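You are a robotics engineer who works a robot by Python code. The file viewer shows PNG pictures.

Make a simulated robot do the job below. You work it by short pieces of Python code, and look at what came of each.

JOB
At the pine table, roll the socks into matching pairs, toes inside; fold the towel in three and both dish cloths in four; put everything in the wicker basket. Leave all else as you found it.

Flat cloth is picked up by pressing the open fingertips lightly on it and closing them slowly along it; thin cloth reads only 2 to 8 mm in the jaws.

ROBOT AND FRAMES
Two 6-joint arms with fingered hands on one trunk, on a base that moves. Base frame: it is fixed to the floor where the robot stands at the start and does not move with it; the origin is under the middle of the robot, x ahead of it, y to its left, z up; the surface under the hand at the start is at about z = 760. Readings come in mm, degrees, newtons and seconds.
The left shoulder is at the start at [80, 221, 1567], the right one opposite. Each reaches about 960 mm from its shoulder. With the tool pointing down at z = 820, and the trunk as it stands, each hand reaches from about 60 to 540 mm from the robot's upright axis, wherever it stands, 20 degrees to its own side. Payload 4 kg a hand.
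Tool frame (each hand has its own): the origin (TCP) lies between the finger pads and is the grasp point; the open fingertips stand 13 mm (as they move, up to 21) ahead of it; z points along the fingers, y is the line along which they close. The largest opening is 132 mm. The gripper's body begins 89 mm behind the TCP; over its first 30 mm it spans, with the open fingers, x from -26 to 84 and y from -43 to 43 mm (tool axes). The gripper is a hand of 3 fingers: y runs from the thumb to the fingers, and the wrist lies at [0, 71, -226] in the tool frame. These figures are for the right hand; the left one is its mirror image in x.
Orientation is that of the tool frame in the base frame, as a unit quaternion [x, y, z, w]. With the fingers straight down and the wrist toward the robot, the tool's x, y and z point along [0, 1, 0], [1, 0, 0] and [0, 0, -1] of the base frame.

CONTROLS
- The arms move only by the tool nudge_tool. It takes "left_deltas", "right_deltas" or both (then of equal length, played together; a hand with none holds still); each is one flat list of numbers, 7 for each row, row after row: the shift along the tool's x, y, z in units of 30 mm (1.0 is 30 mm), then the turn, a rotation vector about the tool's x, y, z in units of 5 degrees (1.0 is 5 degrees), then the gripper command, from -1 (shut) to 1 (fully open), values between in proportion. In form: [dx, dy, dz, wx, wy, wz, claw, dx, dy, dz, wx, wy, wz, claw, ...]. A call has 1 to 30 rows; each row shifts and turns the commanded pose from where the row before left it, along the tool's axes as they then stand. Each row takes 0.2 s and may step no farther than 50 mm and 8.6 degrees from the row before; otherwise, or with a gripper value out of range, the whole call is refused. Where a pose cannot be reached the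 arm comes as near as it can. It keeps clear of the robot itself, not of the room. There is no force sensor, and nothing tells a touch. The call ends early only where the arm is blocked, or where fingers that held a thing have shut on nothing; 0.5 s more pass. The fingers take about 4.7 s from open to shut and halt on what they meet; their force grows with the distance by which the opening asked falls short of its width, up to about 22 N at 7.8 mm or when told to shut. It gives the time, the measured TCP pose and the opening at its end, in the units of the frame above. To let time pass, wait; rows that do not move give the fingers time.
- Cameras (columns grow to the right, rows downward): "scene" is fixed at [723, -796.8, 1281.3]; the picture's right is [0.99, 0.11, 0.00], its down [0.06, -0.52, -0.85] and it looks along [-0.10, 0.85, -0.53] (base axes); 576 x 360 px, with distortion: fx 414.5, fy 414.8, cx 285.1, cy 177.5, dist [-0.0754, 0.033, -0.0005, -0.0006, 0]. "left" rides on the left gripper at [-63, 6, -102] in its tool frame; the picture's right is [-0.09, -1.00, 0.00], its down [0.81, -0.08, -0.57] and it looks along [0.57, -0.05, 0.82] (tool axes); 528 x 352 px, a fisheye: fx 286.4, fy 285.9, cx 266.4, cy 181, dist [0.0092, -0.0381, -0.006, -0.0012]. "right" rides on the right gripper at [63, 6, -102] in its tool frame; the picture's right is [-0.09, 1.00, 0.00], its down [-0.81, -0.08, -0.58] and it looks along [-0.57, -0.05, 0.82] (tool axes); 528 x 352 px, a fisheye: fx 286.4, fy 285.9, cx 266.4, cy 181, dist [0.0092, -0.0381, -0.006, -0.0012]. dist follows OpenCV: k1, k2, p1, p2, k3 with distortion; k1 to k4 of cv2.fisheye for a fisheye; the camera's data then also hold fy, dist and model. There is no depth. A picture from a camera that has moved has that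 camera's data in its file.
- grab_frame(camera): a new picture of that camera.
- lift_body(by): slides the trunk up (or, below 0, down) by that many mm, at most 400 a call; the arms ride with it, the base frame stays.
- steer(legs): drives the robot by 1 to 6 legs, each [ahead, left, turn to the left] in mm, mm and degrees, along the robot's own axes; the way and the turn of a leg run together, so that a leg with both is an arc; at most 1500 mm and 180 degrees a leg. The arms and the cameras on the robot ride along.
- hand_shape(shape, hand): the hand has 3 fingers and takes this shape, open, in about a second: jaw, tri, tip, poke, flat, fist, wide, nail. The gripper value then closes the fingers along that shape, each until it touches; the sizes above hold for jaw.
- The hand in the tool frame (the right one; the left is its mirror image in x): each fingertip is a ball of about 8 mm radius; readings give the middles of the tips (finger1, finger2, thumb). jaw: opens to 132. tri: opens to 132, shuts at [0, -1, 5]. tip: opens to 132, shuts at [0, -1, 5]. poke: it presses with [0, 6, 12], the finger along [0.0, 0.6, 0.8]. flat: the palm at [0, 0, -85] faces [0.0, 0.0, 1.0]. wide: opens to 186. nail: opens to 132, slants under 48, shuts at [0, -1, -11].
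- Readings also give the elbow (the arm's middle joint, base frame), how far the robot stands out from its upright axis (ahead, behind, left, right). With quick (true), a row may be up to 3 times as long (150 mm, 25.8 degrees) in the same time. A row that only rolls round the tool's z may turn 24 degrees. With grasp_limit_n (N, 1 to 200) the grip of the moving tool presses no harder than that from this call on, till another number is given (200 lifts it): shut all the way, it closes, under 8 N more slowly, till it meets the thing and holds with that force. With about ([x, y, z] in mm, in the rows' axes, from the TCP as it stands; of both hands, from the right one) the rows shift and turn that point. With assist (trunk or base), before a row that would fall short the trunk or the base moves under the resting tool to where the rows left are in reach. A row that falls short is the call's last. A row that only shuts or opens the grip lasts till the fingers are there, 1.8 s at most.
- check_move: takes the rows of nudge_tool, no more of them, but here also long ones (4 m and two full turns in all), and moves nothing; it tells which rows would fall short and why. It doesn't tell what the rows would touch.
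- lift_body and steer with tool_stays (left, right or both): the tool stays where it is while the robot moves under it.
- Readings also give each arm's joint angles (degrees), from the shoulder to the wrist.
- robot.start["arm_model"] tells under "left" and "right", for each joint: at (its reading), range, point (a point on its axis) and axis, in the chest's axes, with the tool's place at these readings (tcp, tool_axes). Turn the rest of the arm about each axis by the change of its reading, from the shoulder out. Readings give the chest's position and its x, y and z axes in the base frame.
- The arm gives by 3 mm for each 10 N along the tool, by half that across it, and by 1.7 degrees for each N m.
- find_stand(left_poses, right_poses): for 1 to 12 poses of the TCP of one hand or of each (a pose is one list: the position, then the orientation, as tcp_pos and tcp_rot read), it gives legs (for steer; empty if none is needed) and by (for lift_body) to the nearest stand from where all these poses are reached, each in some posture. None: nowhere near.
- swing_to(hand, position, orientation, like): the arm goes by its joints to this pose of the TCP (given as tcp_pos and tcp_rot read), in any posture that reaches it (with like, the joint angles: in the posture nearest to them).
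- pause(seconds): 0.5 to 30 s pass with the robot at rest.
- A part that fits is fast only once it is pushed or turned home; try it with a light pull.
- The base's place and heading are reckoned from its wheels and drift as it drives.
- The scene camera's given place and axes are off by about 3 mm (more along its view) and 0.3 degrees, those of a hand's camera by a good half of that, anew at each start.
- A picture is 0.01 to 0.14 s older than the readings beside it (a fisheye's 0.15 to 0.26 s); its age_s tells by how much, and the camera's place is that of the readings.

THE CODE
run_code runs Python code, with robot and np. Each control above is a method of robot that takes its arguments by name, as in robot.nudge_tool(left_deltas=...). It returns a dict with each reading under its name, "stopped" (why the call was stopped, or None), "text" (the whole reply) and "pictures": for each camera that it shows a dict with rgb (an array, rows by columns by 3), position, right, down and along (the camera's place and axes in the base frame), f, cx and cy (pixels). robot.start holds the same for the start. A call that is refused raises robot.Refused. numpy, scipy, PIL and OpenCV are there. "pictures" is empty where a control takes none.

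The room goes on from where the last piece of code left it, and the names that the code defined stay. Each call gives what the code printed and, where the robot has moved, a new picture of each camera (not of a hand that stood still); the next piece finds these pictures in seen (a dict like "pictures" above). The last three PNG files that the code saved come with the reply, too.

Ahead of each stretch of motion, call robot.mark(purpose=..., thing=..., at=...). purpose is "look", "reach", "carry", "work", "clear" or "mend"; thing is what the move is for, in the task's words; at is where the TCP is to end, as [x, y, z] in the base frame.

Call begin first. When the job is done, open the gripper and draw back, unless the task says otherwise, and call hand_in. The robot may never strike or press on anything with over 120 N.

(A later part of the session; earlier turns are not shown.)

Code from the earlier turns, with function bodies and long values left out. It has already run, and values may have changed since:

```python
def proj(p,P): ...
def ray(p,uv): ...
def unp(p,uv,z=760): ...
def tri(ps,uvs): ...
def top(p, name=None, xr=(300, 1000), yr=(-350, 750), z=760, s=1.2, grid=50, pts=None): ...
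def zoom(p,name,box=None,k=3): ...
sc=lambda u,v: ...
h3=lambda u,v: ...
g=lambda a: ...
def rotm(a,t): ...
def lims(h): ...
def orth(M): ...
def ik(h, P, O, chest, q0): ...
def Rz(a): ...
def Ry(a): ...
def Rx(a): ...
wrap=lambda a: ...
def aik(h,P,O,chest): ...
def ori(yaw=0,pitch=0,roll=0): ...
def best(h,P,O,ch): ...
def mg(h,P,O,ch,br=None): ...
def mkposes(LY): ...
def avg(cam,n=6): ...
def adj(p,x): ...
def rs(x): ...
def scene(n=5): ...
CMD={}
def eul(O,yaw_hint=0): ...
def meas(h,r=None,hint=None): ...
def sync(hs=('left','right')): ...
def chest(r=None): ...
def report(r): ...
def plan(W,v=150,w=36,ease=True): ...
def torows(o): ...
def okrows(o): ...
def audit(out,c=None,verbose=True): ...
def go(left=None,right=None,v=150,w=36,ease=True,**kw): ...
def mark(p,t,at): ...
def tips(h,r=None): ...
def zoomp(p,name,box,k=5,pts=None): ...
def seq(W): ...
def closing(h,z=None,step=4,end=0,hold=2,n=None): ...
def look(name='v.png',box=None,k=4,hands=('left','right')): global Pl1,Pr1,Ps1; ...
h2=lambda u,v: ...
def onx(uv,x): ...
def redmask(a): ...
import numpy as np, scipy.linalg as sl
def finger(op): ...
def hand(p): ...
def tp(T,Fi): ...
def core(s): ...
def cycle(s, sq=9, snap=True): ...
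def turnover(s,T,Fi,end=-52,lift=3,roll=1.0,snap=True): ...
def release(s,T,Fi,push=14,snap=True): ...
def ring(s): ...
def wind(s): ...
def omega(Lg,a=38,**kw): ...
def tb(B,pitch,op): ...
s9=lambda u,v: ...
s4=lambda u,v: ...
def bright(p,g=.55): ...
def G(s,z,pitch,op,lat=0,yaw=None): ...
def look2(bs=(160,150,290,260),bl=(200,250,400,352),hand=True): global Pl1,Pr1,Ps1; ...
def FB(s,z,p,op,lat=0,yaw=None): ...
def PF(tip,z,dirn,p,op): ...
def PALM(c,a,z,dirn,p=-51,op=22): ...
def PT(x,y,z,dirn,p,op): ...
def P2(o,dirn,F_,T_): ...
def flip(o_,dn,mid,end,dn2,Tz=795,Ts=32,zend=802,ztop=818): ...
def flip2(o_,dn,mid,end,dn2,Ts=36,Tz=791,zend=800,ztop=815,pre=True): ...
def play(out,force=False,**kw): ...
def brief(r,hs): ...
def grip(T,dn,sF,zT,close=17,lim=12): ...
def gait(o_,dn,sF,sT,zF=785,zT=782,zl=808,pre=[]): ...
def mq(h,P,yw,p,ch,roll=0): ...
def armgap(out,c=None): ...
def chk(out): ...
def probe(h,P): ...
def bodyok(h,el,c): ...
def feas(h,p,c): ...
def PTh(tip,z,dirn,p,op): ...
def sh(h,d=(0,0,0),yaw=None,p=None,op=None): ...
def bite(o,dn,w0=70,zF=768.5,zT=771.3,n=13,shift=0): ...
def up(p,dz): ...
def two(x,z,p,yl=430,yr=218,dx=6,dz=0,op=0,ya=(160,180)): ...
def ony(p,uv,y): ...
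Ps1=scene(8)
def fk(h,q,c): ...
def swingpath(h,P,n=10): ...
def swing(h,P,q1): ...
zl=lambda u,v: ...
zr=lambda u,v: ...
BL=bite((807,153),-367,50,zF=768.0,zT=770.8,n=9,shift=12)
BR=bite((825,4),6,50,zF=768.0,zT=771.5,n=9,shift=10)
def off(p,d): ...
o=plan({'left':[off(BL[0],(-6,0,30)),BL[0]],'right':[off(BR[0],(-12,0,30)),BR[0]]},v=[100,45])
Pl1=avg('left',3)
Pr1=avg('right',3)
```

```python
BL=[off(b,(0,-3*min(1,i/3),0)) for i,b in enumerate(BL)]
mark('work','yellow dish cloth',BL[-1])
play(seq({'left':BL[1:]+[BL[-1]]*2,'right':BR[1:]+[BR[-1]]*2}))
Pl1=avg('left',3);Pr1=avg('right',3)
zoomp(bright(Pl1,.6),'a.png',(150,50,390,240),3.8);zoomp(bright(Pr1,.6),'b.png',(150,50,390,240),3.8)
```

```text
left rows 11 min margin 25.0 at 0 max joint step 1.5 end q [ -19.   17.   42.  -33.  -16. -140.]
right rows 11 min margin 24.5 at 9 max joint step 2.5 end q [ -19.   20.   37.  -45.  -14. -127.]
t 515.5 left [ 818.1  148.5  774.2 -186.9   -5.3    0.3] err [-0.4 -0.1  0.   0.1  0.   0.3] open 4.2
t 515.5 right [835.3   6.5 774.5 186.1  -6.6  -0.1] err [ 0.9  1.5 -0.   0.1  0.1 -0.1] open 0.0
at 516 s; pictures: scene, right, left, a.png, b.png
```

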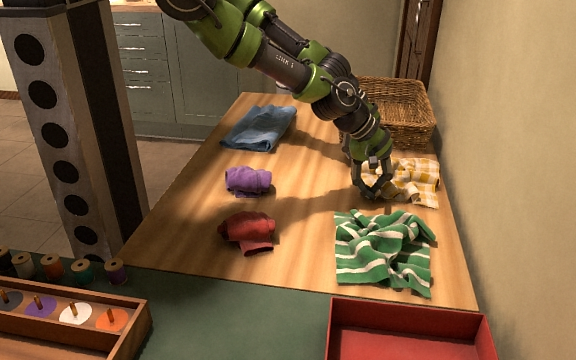

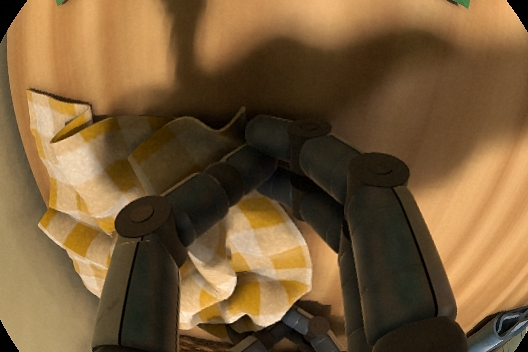

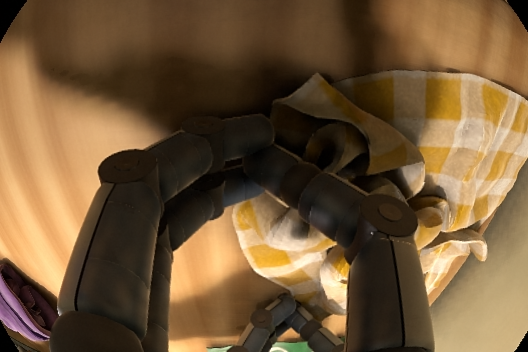

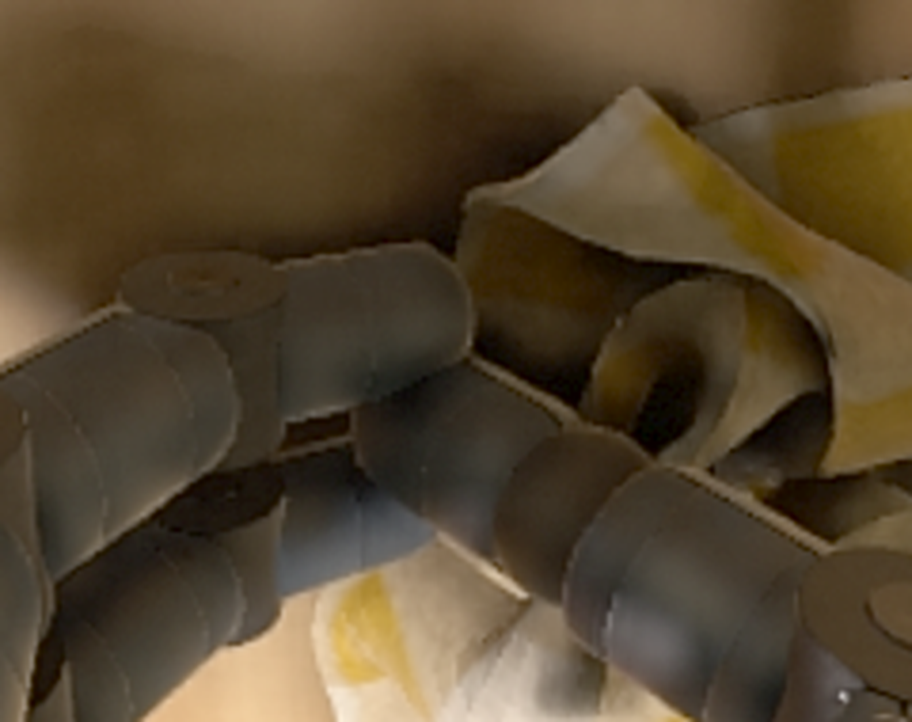

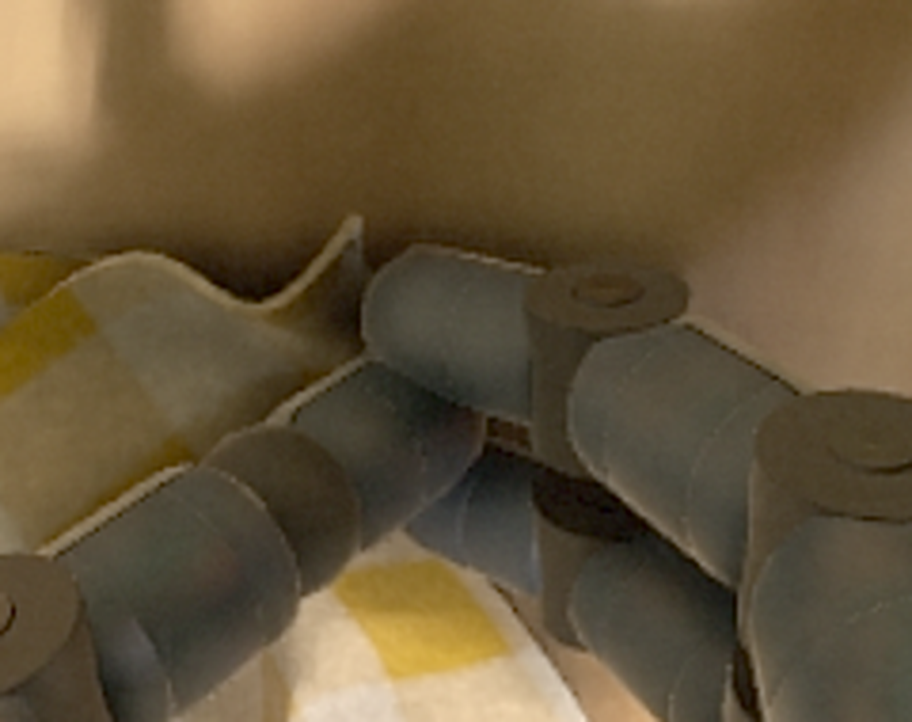

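```python
go(left=[sh('left',(-8,4,30))],right=[sh('right',(-8,-4,30))],v=50)
Pl1=avg('left',3);Pr1=avg('right',3);Ps1=scene(4)
zoomp(bright(Pl1,.6),'a.png',(150,30,420,300),3.4);zoomp(bright(Pr1,.6),'b.png',(110,50,380,320),3.4)
zoomp(bright(Ps1,.8),'c.png',(335,135,445,215),9)
```

```text
left rows 5 min margin 20.1 at 5 max joint step 4.0 end q [ -19.   10.   57.  -21.  -24. -152.]
right rows 5 min margin 25.5 at 0 max joint step 5.6 end q [ -19.   12.   54.  -27.  -22. -145.]
clock: 517.1
left_tcp_pos: [810.1, 152.3, 804.5]
left_tcp_rot: [-0.663, 0.748, -0.036, 0.029]
left_opening: 0.0
left_shape: jaw
left_fingertips: [[-11.9, 3.0, 3.4], [12.0, 4.5, 5.4], [-0.5, -4.4, 3.2]]
left_joint angles: [-19.4, 9.6, 0.0, 58.0, -20.8, -24.2, -152.2]
left_elbow: [432.0, 262.0, 1189.0]
right_tcp_pos: [825.9, 1.8, 803.8]
right_tcp_rot: [0.743, -0.667, 0.038, -0.042]
right_opening: 0.0
right_shape: jaw
right_fingertips: [[12.0, 1.2, 4.2], [-12.3, 1.1, 5.5], [0.2, -1.8, 1.2]]
right_joint angles: [-19.2, 11.8, 0.0, 54.5, -26.4, -22.7, -146.0]
right_elbow: [448.0, -109.0, 1193.0]
left joints allow a turn about the tool's z of: [0.0, -90.0]
right joints allow a turn about the tool's z of: [80.0, 0.0]
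trunk travel left (down, up): [-805.0, 35.0]
robot x, y, heading: [259.0, 70.0, 0.6]
stands out: [610.0, 290.0, 310.0, 310.0]
chest position: [262.3, 73.1, 1552.2]
chest axes: [[1.0, 0.0076, -0.002], [-0.0076, 1.0, 0.0], [0.002, 0.0, 1.0]]
stopped in row 5 (left hand): the held thing left the tool; the commanded pose is now the measured one
t 517.1 stopped: stopped in row 5 (left hand): the held thing left the tool; the commanded pose is now the measured one
left [ 810.1  152.3  804.5 -186.9   -5.3    0.3] err [-0.4 -0.3  0.3  0.1  0.   0.3] open 0.0 tips [[-11.9, 3.0, 3.4], [12.0, 4.5, 5.4], [-0.5, -4.4, 3.2]] q [-19, 10, 0, 58, -21, -24, -152]
right [825.9   1.8 803.8 186.2  -6.5   0. ] err [-0.5  0.8 -0.7  0.2  0.2  0. ] open 0.0 tips [[12.0, 1.2, 4.2], [-12.3, 1.1, 5.5], [0.2, -1.8, 1.2]] q [-19, 12, 0, 54, -26, -23, -146]
Traceback (most recent call last):
  File "code183", line 1, in <module>
    go(left=[sh('left',(-8,4,30))],right=[sh('right',(-8,-4,30))],v=50)
    ~~^^^^^^^^^^^^^^^^^^^^^^^^^^^^^^^^^^^^^^^^^^^^^^^^^^^^^^^^^^^^^^^^^
  File "code10", line 90, in go
    return play(plan(W,v,w,ease),**kw)
  File "code122", line 12, in play
    sync(tuple(rows));raise RuntimeError('stopped')
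                      ^^^^^^^^^^^^^^^^^^^^^^^^^^^^^
RuntimeError: stopped
at 517 s; pictures: scene, right, left
```

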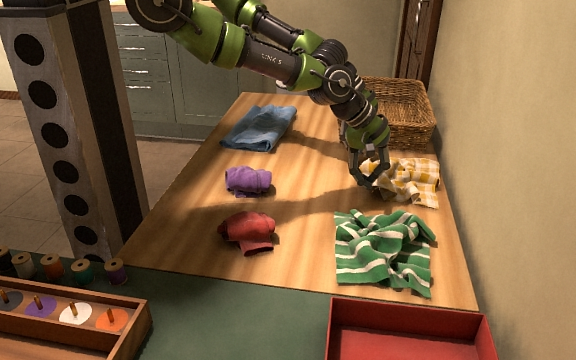

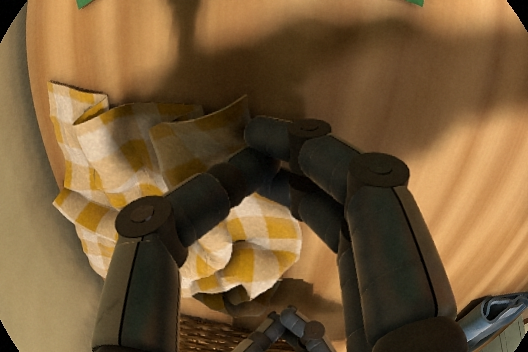

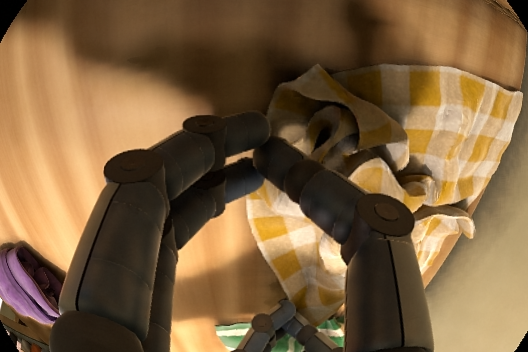

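```python
Pl1=avg('left',5);Pr1=avg('right',5);Ps1=scene(6)
zoomp(bright(Pl1,.55),'a.png',(180,40,420,350),3.2);zoomp(bright(Pr1,.55),'b.png',(110,60,380,345),3.4)
zoomp(bright(Ps1,.8),'c.png',(335,135,445,215),9)
```

```text
at 517 s; pictures: a.png, b.png, c.png
```

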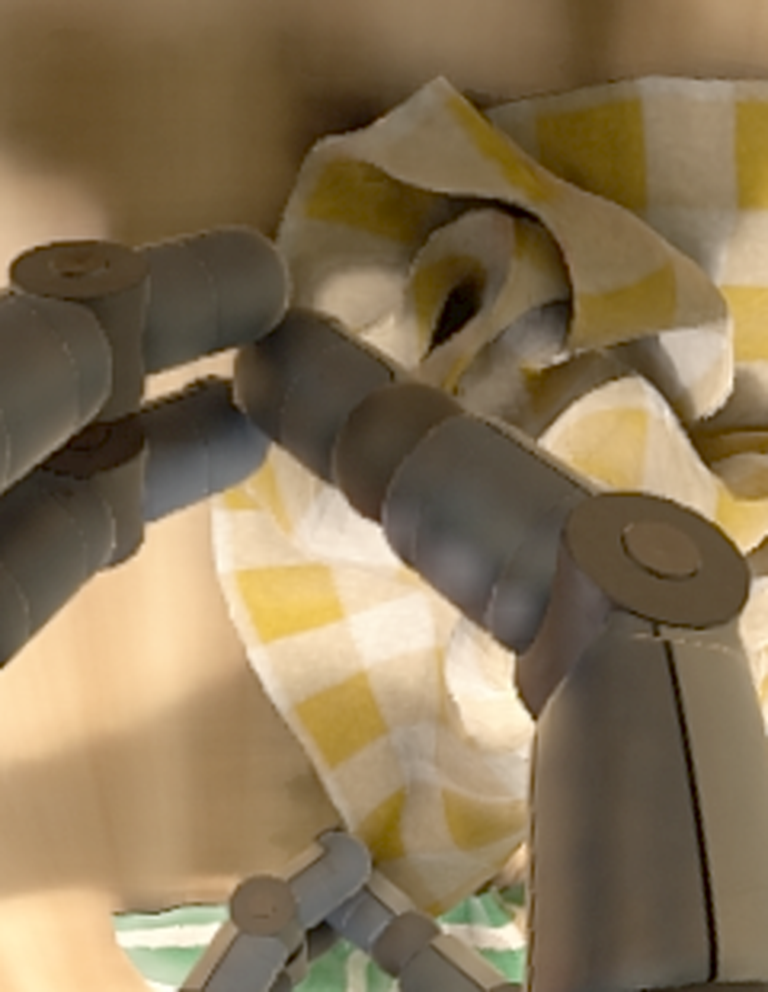

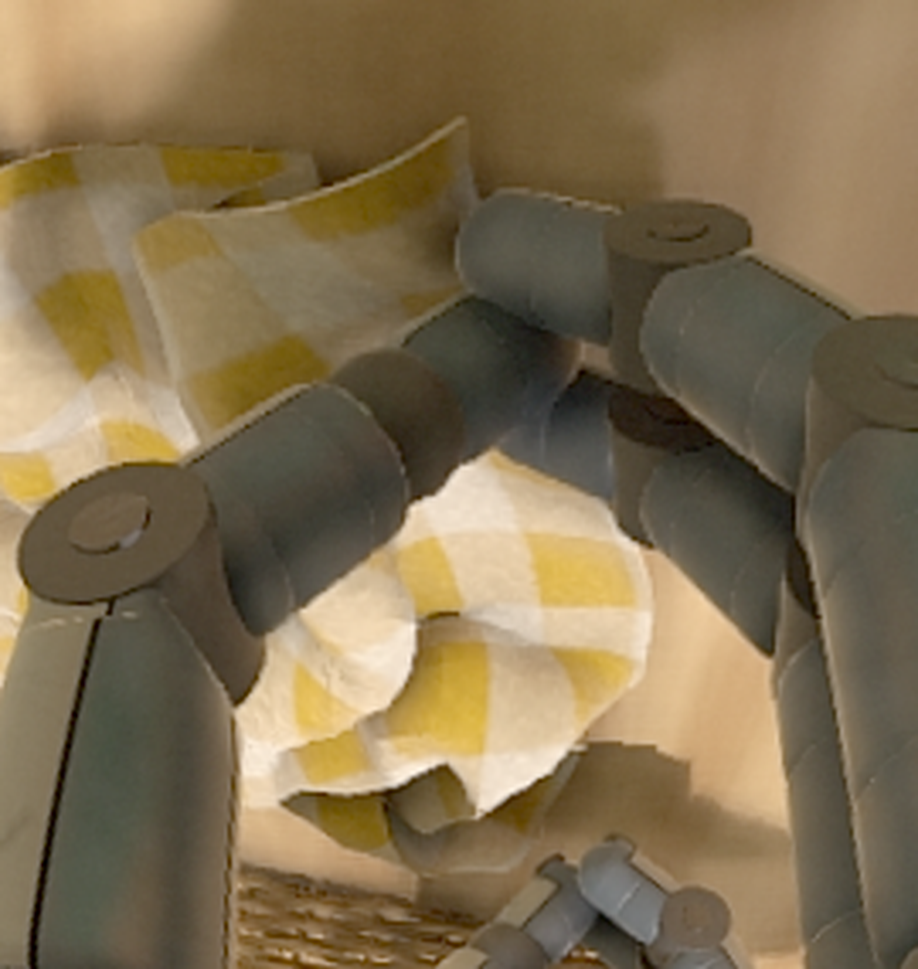

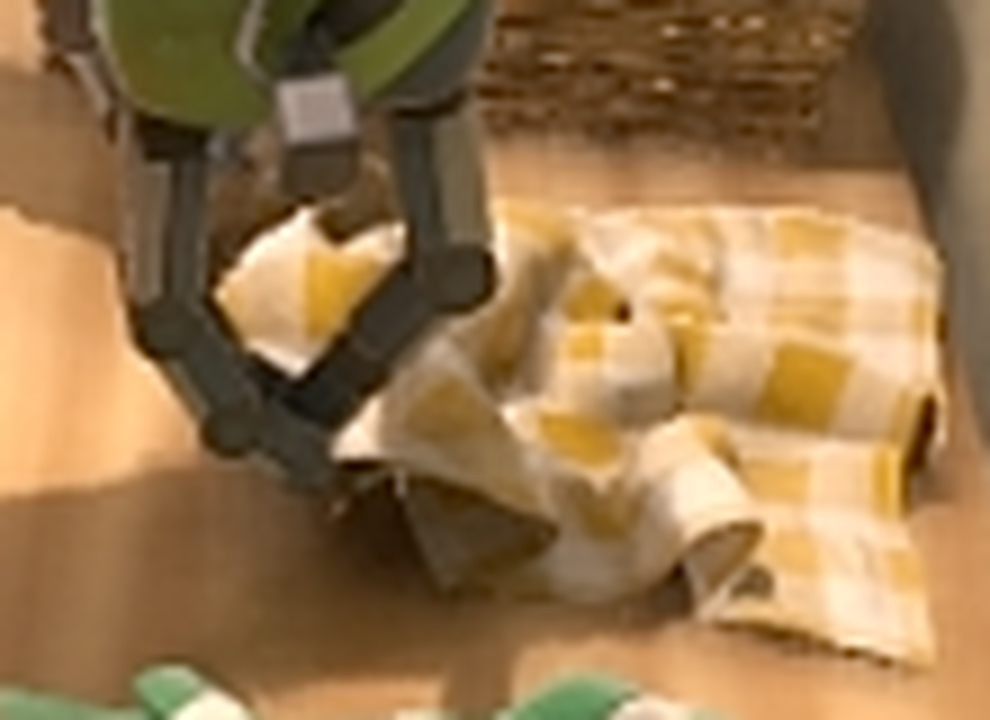

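```python
print(unp(Pr1,[(110+578/3.4,60+745/3.4)],766))
mark('mend','yellow dish cloth',(812,150,798))
go(left=[sh('left',(2,-2,-6),op=42,p=-3)],v=40)
Pl1=avg('left',5);Pr1=avg('right',5)
zoomp(bright(Pl1,.55),'a.png',(180,40,420,280),4);top(bright(Pl1,.6),'b.png',(770,900),(90,210),768,7,10)
```

```text
[[816.8 137.7 766. ]]
left rows 10 min margin 18.5 at 10 max joint step 0.4 end q [ -19.   12.   53.  -19.  -24. -153.]
t 519.5 left [ 812.4  150.5  798.1 -186.9   -3.     0.2] err [ 0.3  0.2 -0.4 -0.  -0.  -0. ] open 41.9
at 520 s; pictures: scene, left, a.png, b.png
```

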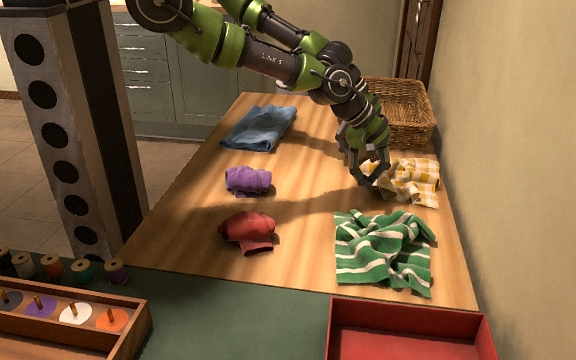

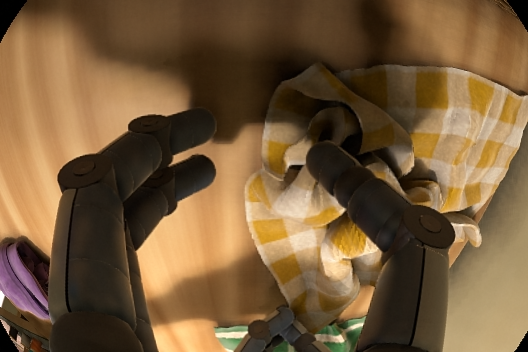

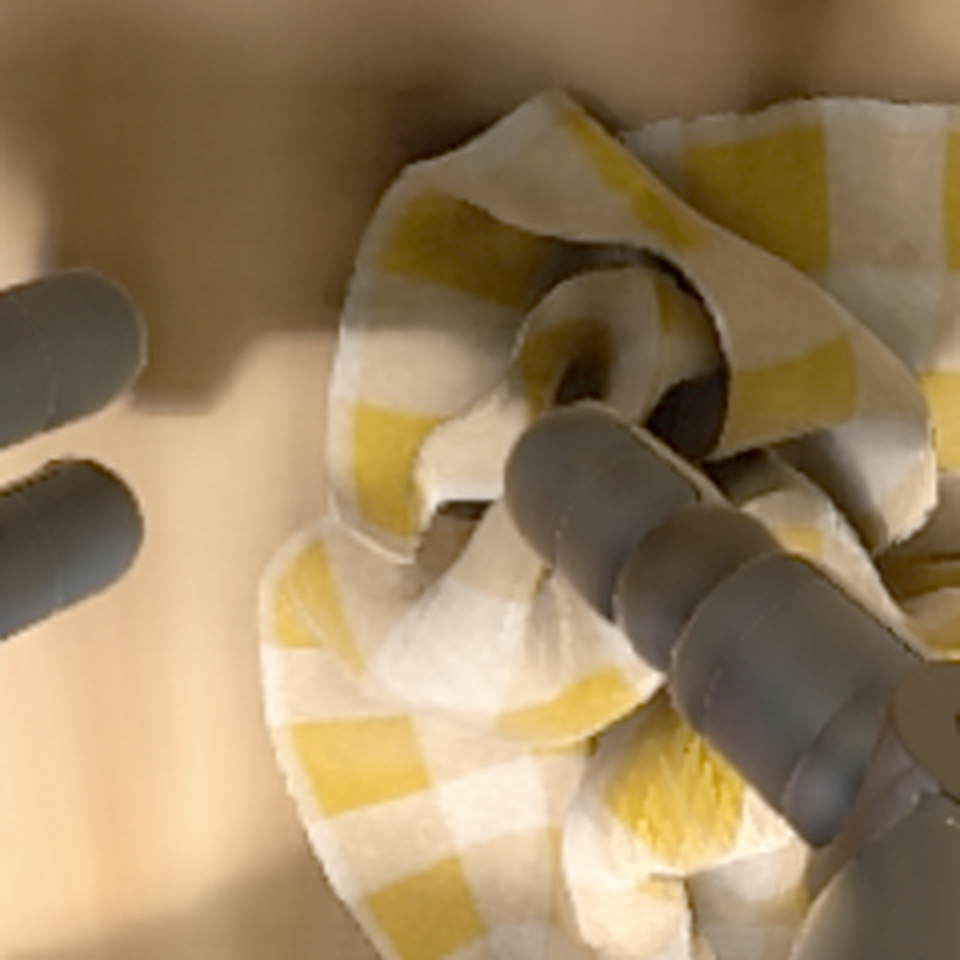

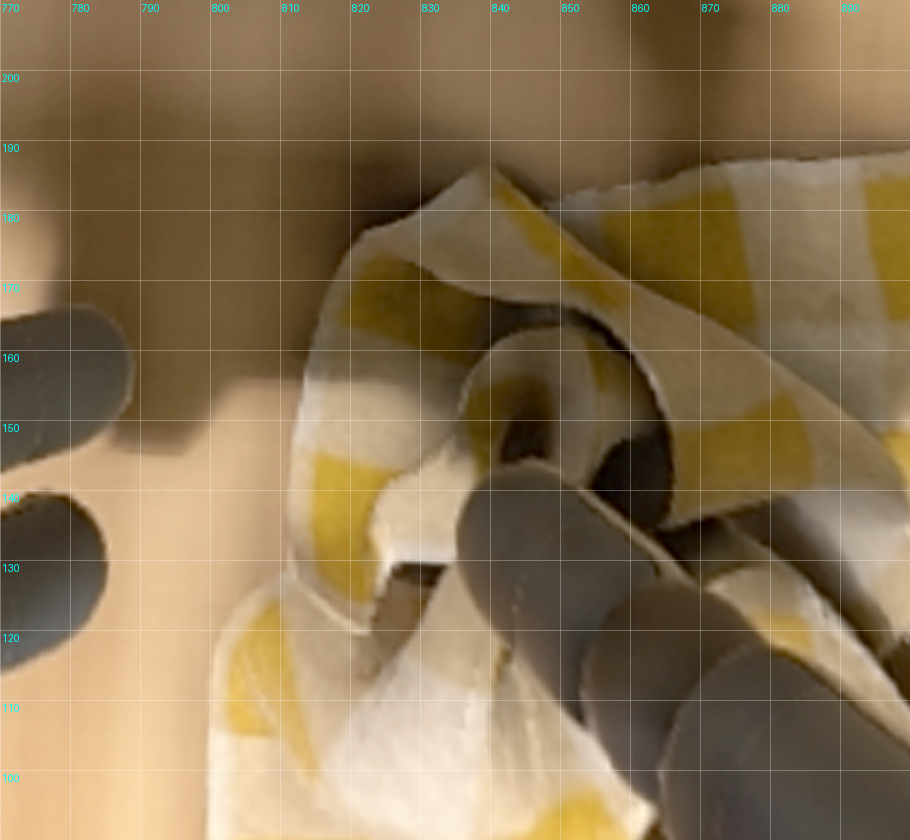

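```python
a=PTh((825,150),768.8,-367,-1,42);b=PTh((795,163),768.8,-367,-1,42)
mark('mend','yellow dish cloth',b)
go(left=[up(a,14),a],v=45)
r0=CMD['right'].copy()
o=plan({'left':[b],'right':[(790,-30,792,186,-6.5,0,0)]},v=40)
play(o)
Pl1=avg('left',4);Pr1=avg('right',4);Ps1=scene(4)
zoomp(bright(Pl1,.55),'a.png',(200,20,470,330),3.2);zoomp(bright(Pr1,.55),'b.png',(80,60,380,345),3.2)
```

```text
left rows 5 min margin 17.7 at 2 max joint step 3.3 end q [ -19.   14.   47.  -22.  -21. -151.]
t 520.9 left [ 795.7  153.2  774.8 -186.9   -1.3   -0.1] err [ 0.5 -0.5  2.5  0.1 -0.3 -0.1] open 42.9
left rows 8 min margin 18.4 at 8 max joint step 1.4 end q [ -19.    7.   55.  -19.  -23. -154.]
right rows 8 min margin 20.6 at 8 max joint step 1.1 end q [ -16.    6.   60.  -22.  -21. -151.]
t 522.9 left [ 768.1  165.1  775.  -186.9   -1.3    0.1] err [ 2.9 -1.6  2.7  0.1 -0.3  0.1] open 42.4
t 522.9 right [790.4 -30.1 792.3 186.2  -6.5   0. ] err [ 0.4 -0.1  0.3  0.2  0.   0. ] open 0.0
at 523 s; pictures: scene, right, left, a.png, b.png
```

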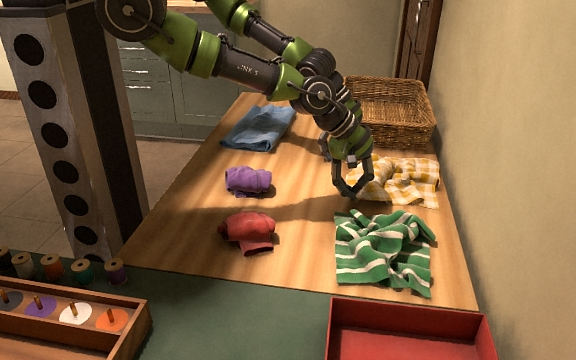

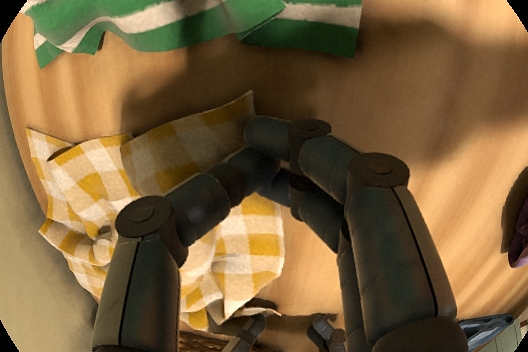

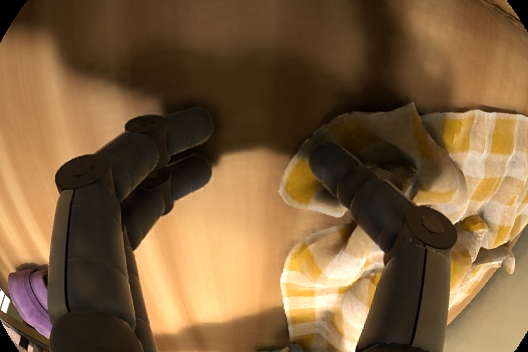

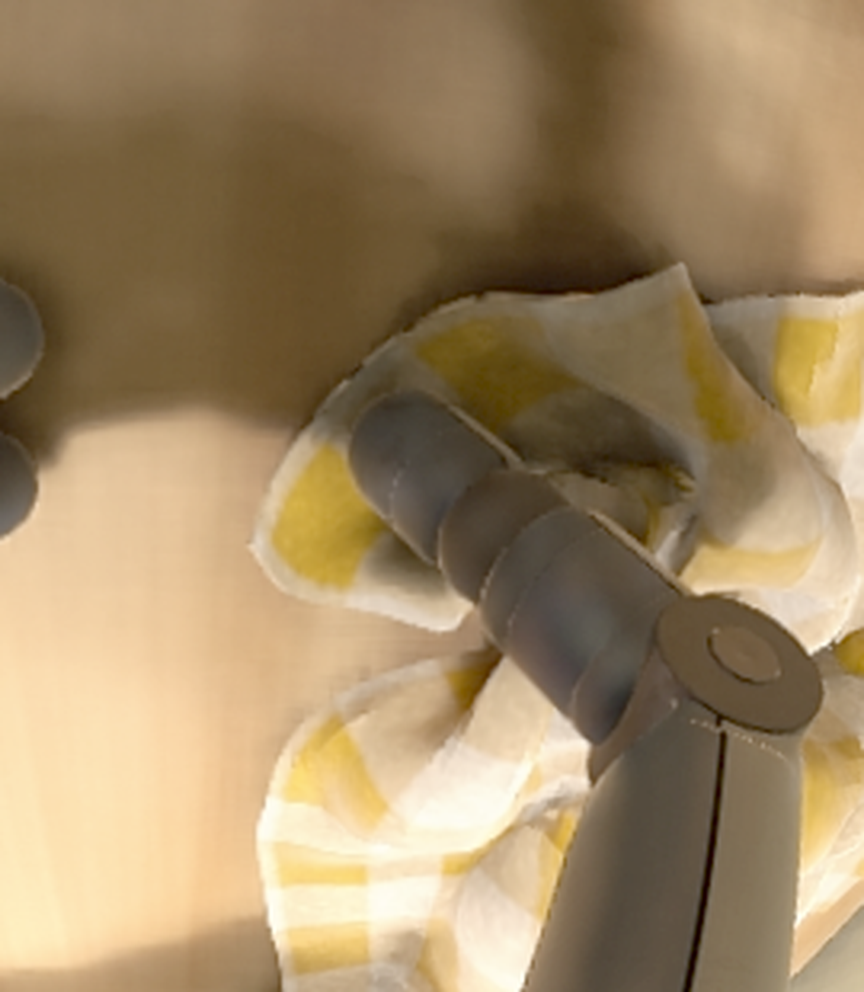

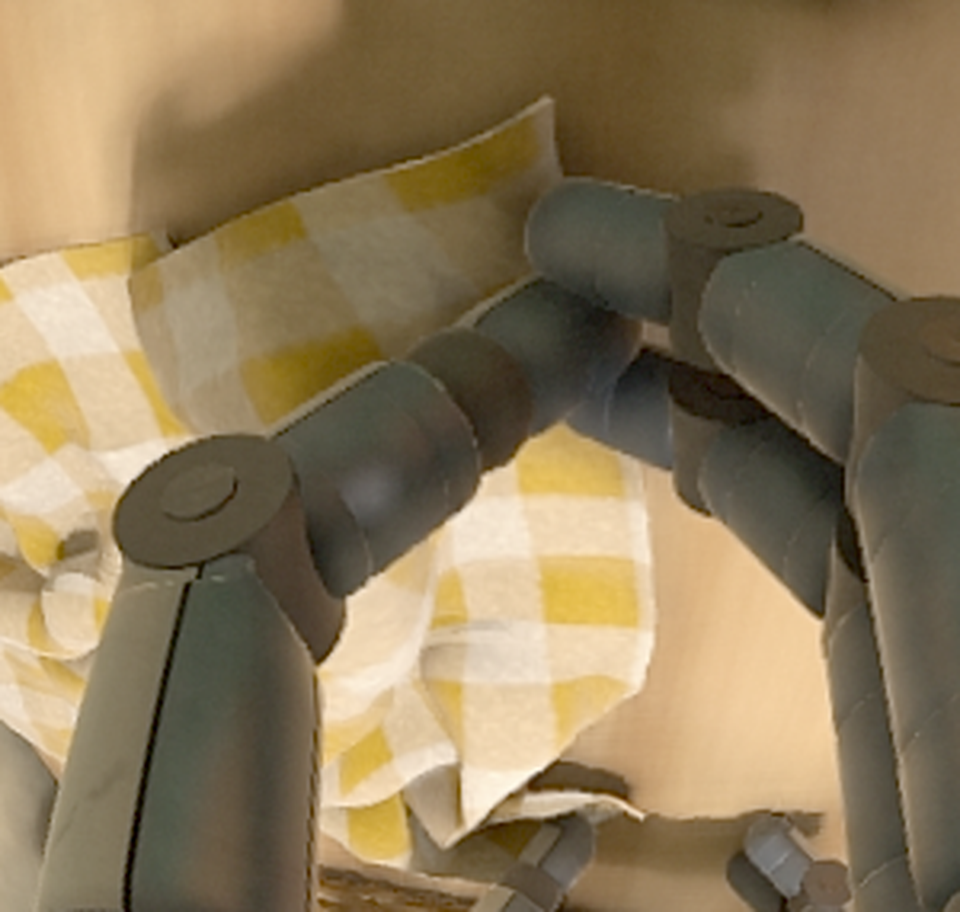

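```python
go(right=[(768,-62,812,186,-6.5,0,0)],v=40)
Pl1=avg('left',4);Pr1=avg('right',4);Ps1=scene(4)
zoomp(bright(Pl1,.55),'a.png',(200,20,470,350),3.0);zoomp(bright(Pr1,.55),'b.png',(80,60,380,350),3.2)
top(bright(Pl1,.6),'c.png',(730,900),(40,210),768,5.5,10)
```

```text
right rows 7 min margin 7.6 at 7 max joint step 2.4 end q [ -12.   -1.   72.  -12.  -25. -164.]
t 525.3 right [767.7 -62.  812.7 186.   -6.5   0. ] err [-0.3  0.   0.7  0.   0.   0. ] open 0.0
at 525 s; pictures: scene, right, a.png, b.png, c.png
```

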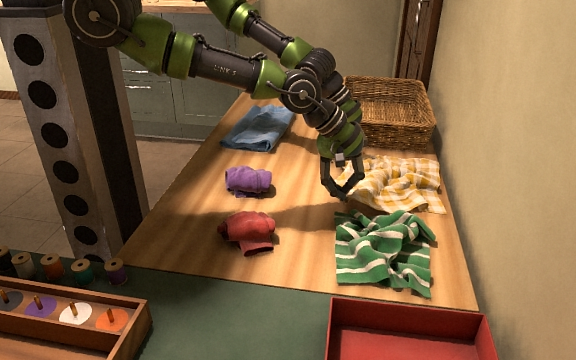

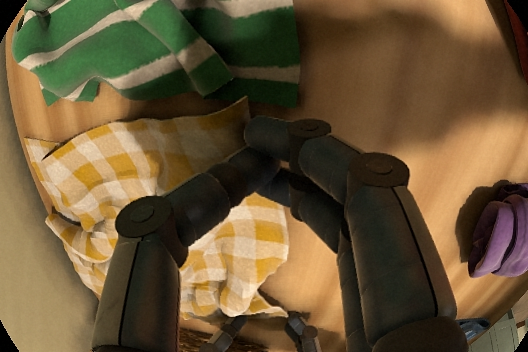

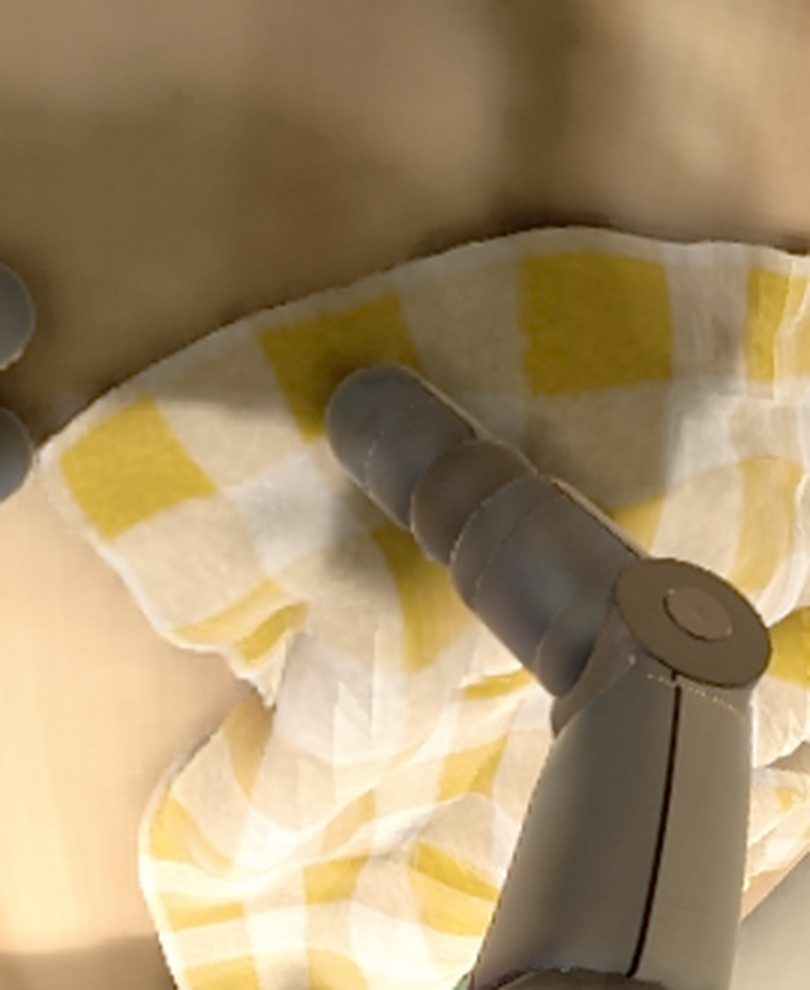

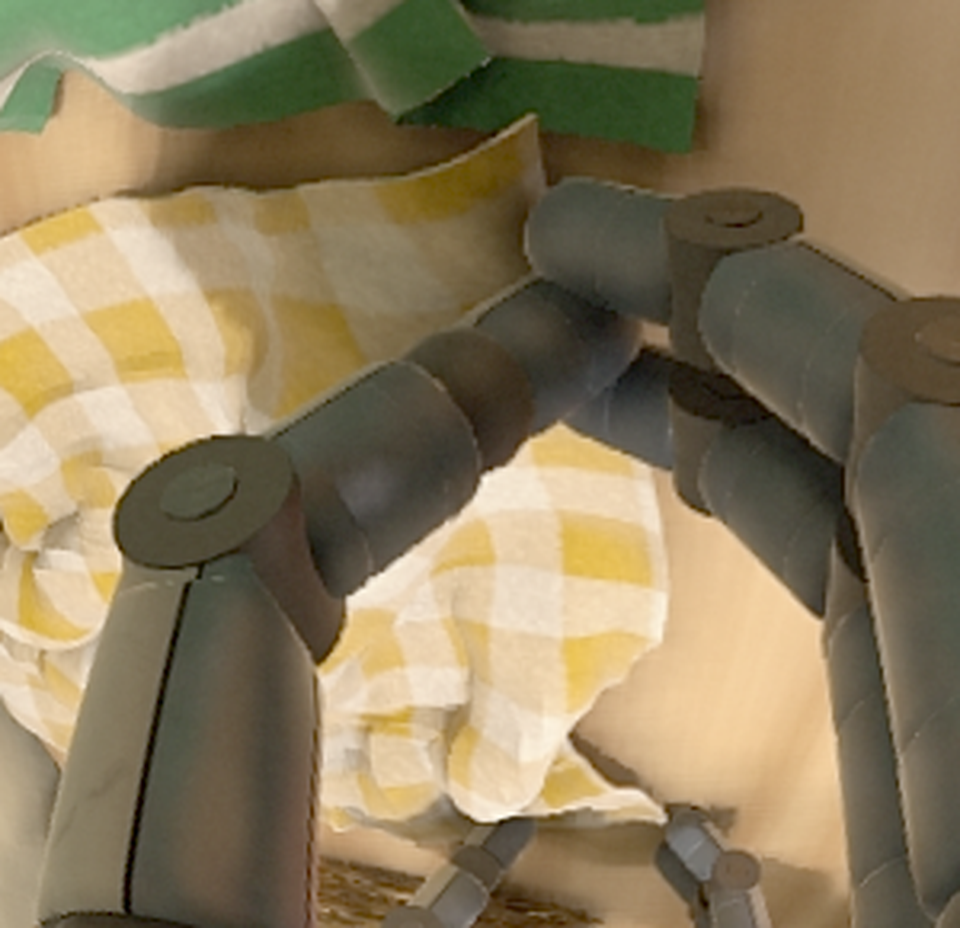

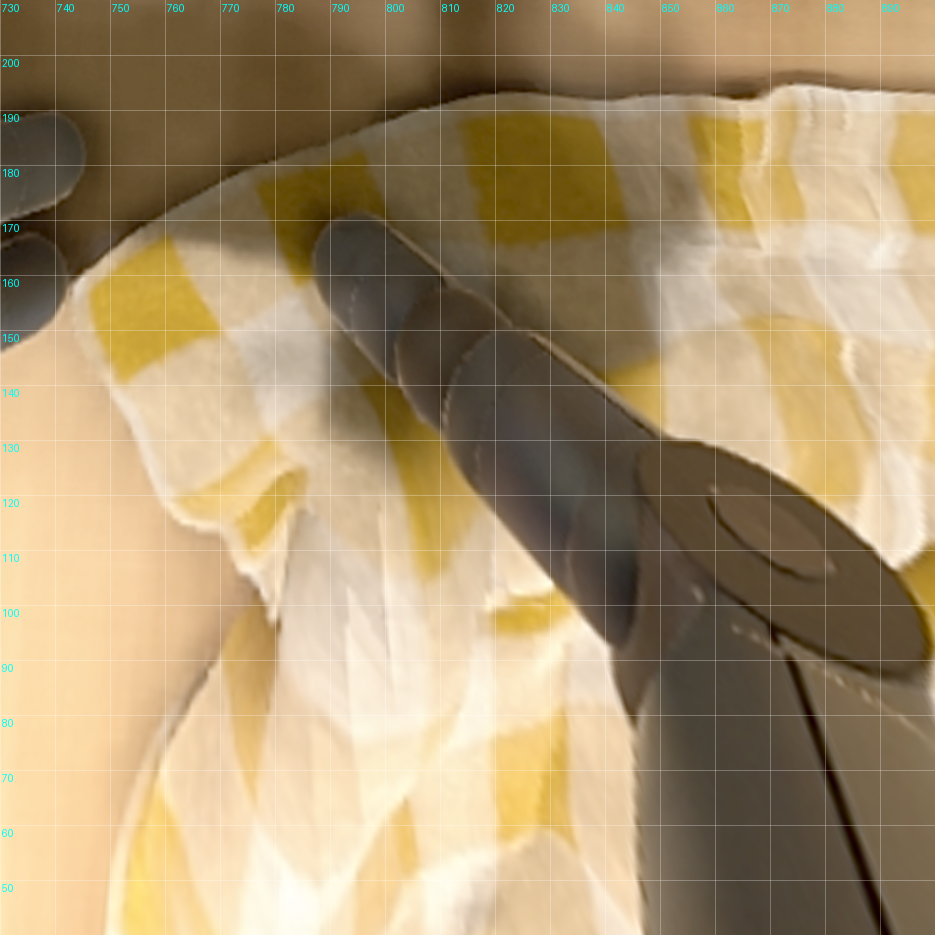

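```python
print(tips('left').round(1))
BL=bite((771,140),-340,58,zF=767.3,zT=768.2,n=11,shift=0)
mark('mend','yellow dish cloth',BL[0])
go(left=[sh('left',(0,-4,9)),up(BL[0],10),BL[0]],v=50,w=40)
print(tips('left').round(1))
play(seq({'left':BL[1:]+[BL[-1]]*2}))
Pl1=avg('left',3);print(tips('left').round(1))
zoomp(bright(Pl1,.6),'a.png',(150,50,390,240),3.8)
```

```text
[[740.1 180.5 769.8]
 [737.3 157.  769.1]
 [798.2 160.7 771.6]]
left rows 9 min margin 17.8 at 1 max joint step 14.7 end q [ -27.   14.   47.  -48.  -40. -102.]
t 527.5 left [ 770.9  139.4  774.7 -160.2   -0.8   -0. ] err [-0.  -0.6  2.2 -0.2  0.1 -0. ] open 42.9
[[739.1 140.7 769.6]
 [748.3 118.2 769.7]
 [800.  149.1 770.9]]
left rows 13 min margin 34.6 at 0 max joint step 0.3 end q [ -27.   13.   47.  -49.  -40. -100.]
t 530.7 left [ 771.5  138.9  773.6 -160.2   -1.7    0.2] err [ 0.6 -1.1  1.1 -0.2  0.   0.2] open 4.9
[[763.6 148.7 770.6]
 [769.  124.9 769.9]
 [776.2 141.  772.3]]
at 531 s; pictures: scene, left, a.png
```

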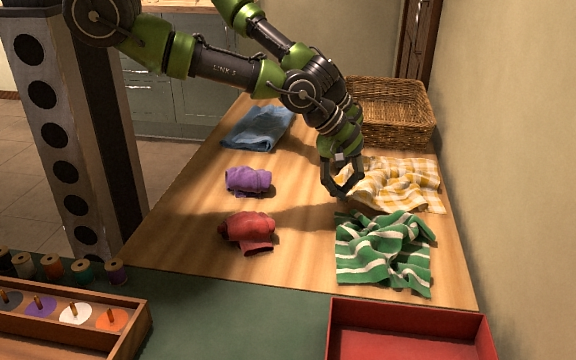

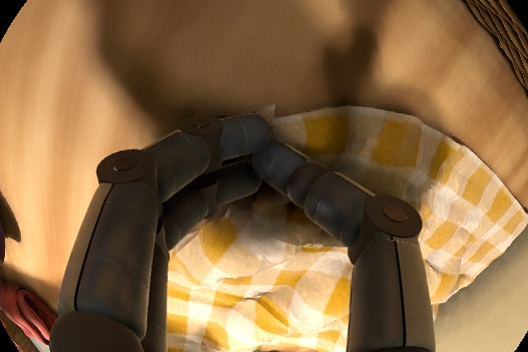

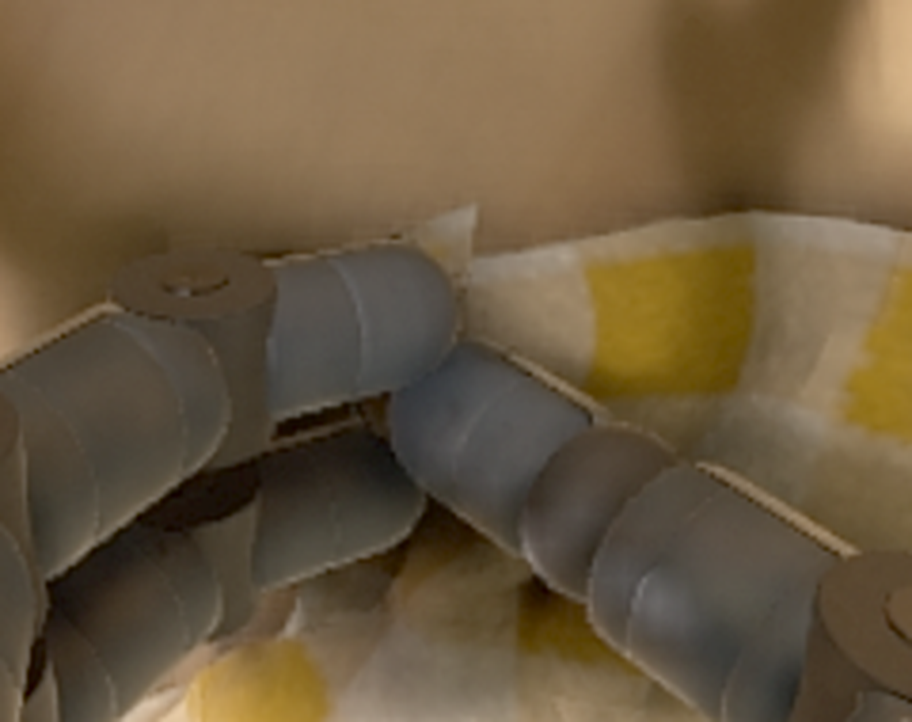

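```python
mark('work','yellow dish cloth',(768,150,812))
try:
    go(left=[(768,148,812,-172,-5,0,0)],v=45)
except RuntimeError as e: print(e)
Pl1=avg('left',3);Pr1=avg('right',3)
zoomp(bright(Pl1,.6),'a.png',(150,50,420,300),3.4);zoomp(bright(Pr1,.55),'b.png',(160,200,360,350),4.5)
```

```text
left rows 6 min margin 34.9 at 0 max joint step 4.3 end q [ -25.    5.   66.  -40.  -37. -122.]
t 532.4 left [ 768.2  147.4  812.4 -172.1   -5.3    0.1] err [ 0.2 -0.6  0.4 -0.1 -0.3  0.1] open 3.9
at 532 s; pictures: scene, left, a.png, b.png
```

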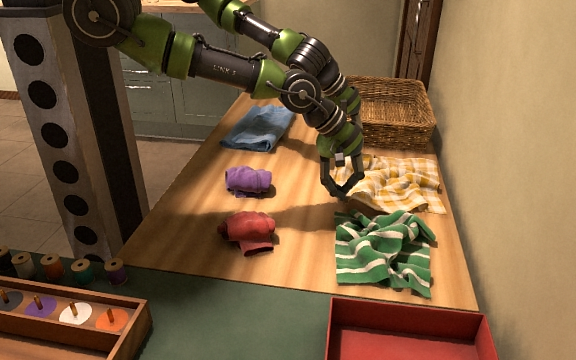

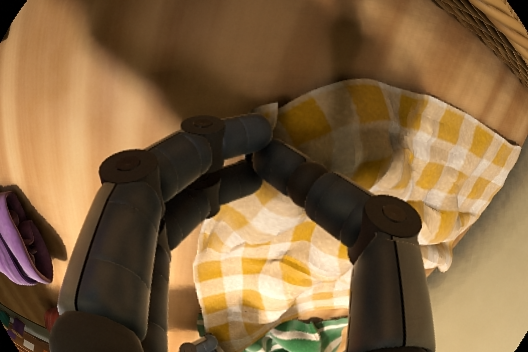

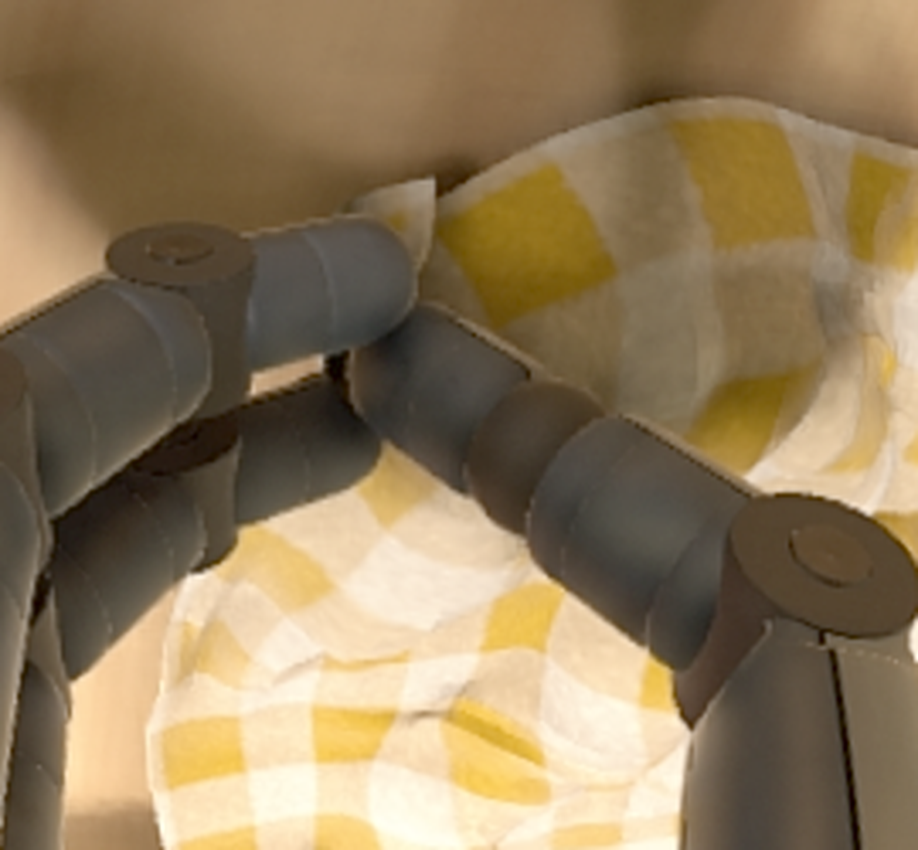

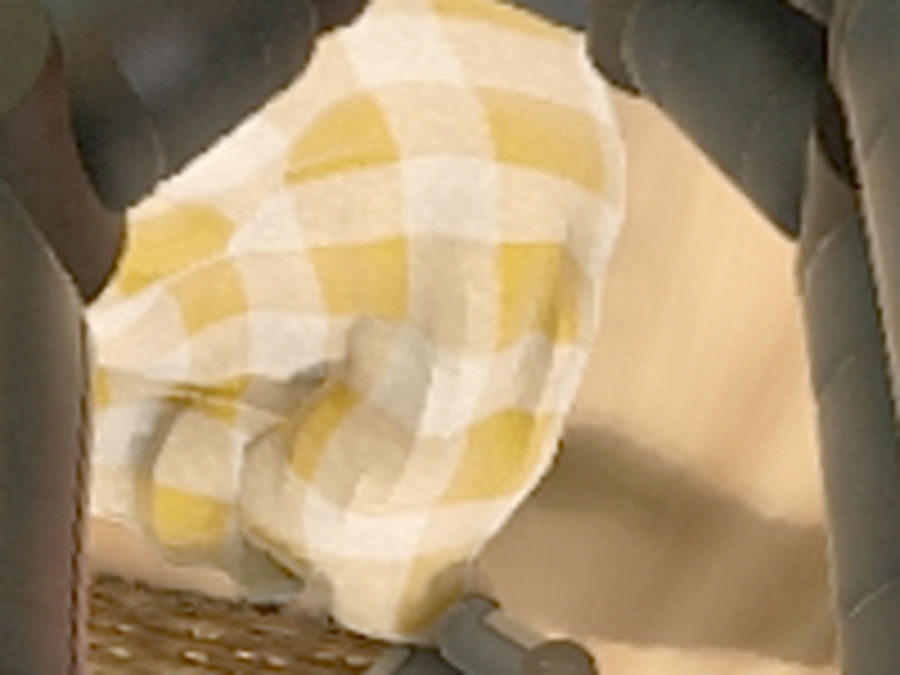

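```python
o=plan({'left':[(785,170,920,-178,-14,0,0),(790,183,1055,-180,-25,0,0)],'right':[(785,-48,920,182,-14,0,0),(790,-40,1055,181,-25,0,0)]},v=120)
chk(o);mark('work','yellow dish cloth',(790,183,1055));play(o)
Ps1=scene(2);Pl1=avg('left',1);Pr1=avg('right',1)
zoomp(bright(Ps1,.8),'c.png',(290,20,450,220),4.5)
```

```text
left rows 12 min margin 20.9 at 12 max joint step 5.8 end q [ -21.  -10.  115.  -27.  -45. -151.]
right rows 12 min margin 7.6 at 0 max joint step 4.7 end q [ -19.  -11.  116.  -25.  -44. -153.]
gap 208
every row is in reach
left fingertips at the last pose, as now bent (base frame): [[787.0, 195.0, 1051.0], [785.0, 171.0, 1050.0], [794.0, 183.0, 1056.0]]
right fingertips at the last pose, as now bent (base frame): [[790.0, -52.0, 1052.0], [790.0, -28.0, 1051.0], [791.0, -40.0, 1055.0]]
left rows 12 min margin 20.9 at 12 max joint step 5.8 end q [ -21.  -10.  115.  -27.  -45. -151.]
right rows 12 min margin 7.6 at 0 max joint step 4.7 end q [ -19.  -11.  116.  -25.  -44. -153.]
t 535.3 left [ 789.7  182.7 1054.8 -179.9  -25.1    0.1] err [-0.3 -0.3 -0.2  0.1 -0.1  0.1] open 3.4
t 535.3 right [ 789.7  -40.2 1055.9  180.8  -25.    -0.2] err [-0.3 -0.2  0.9 -0.2 -0.  -0.2] open 0.0
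at 536 s; pictures: scene, right, left, c.png
```

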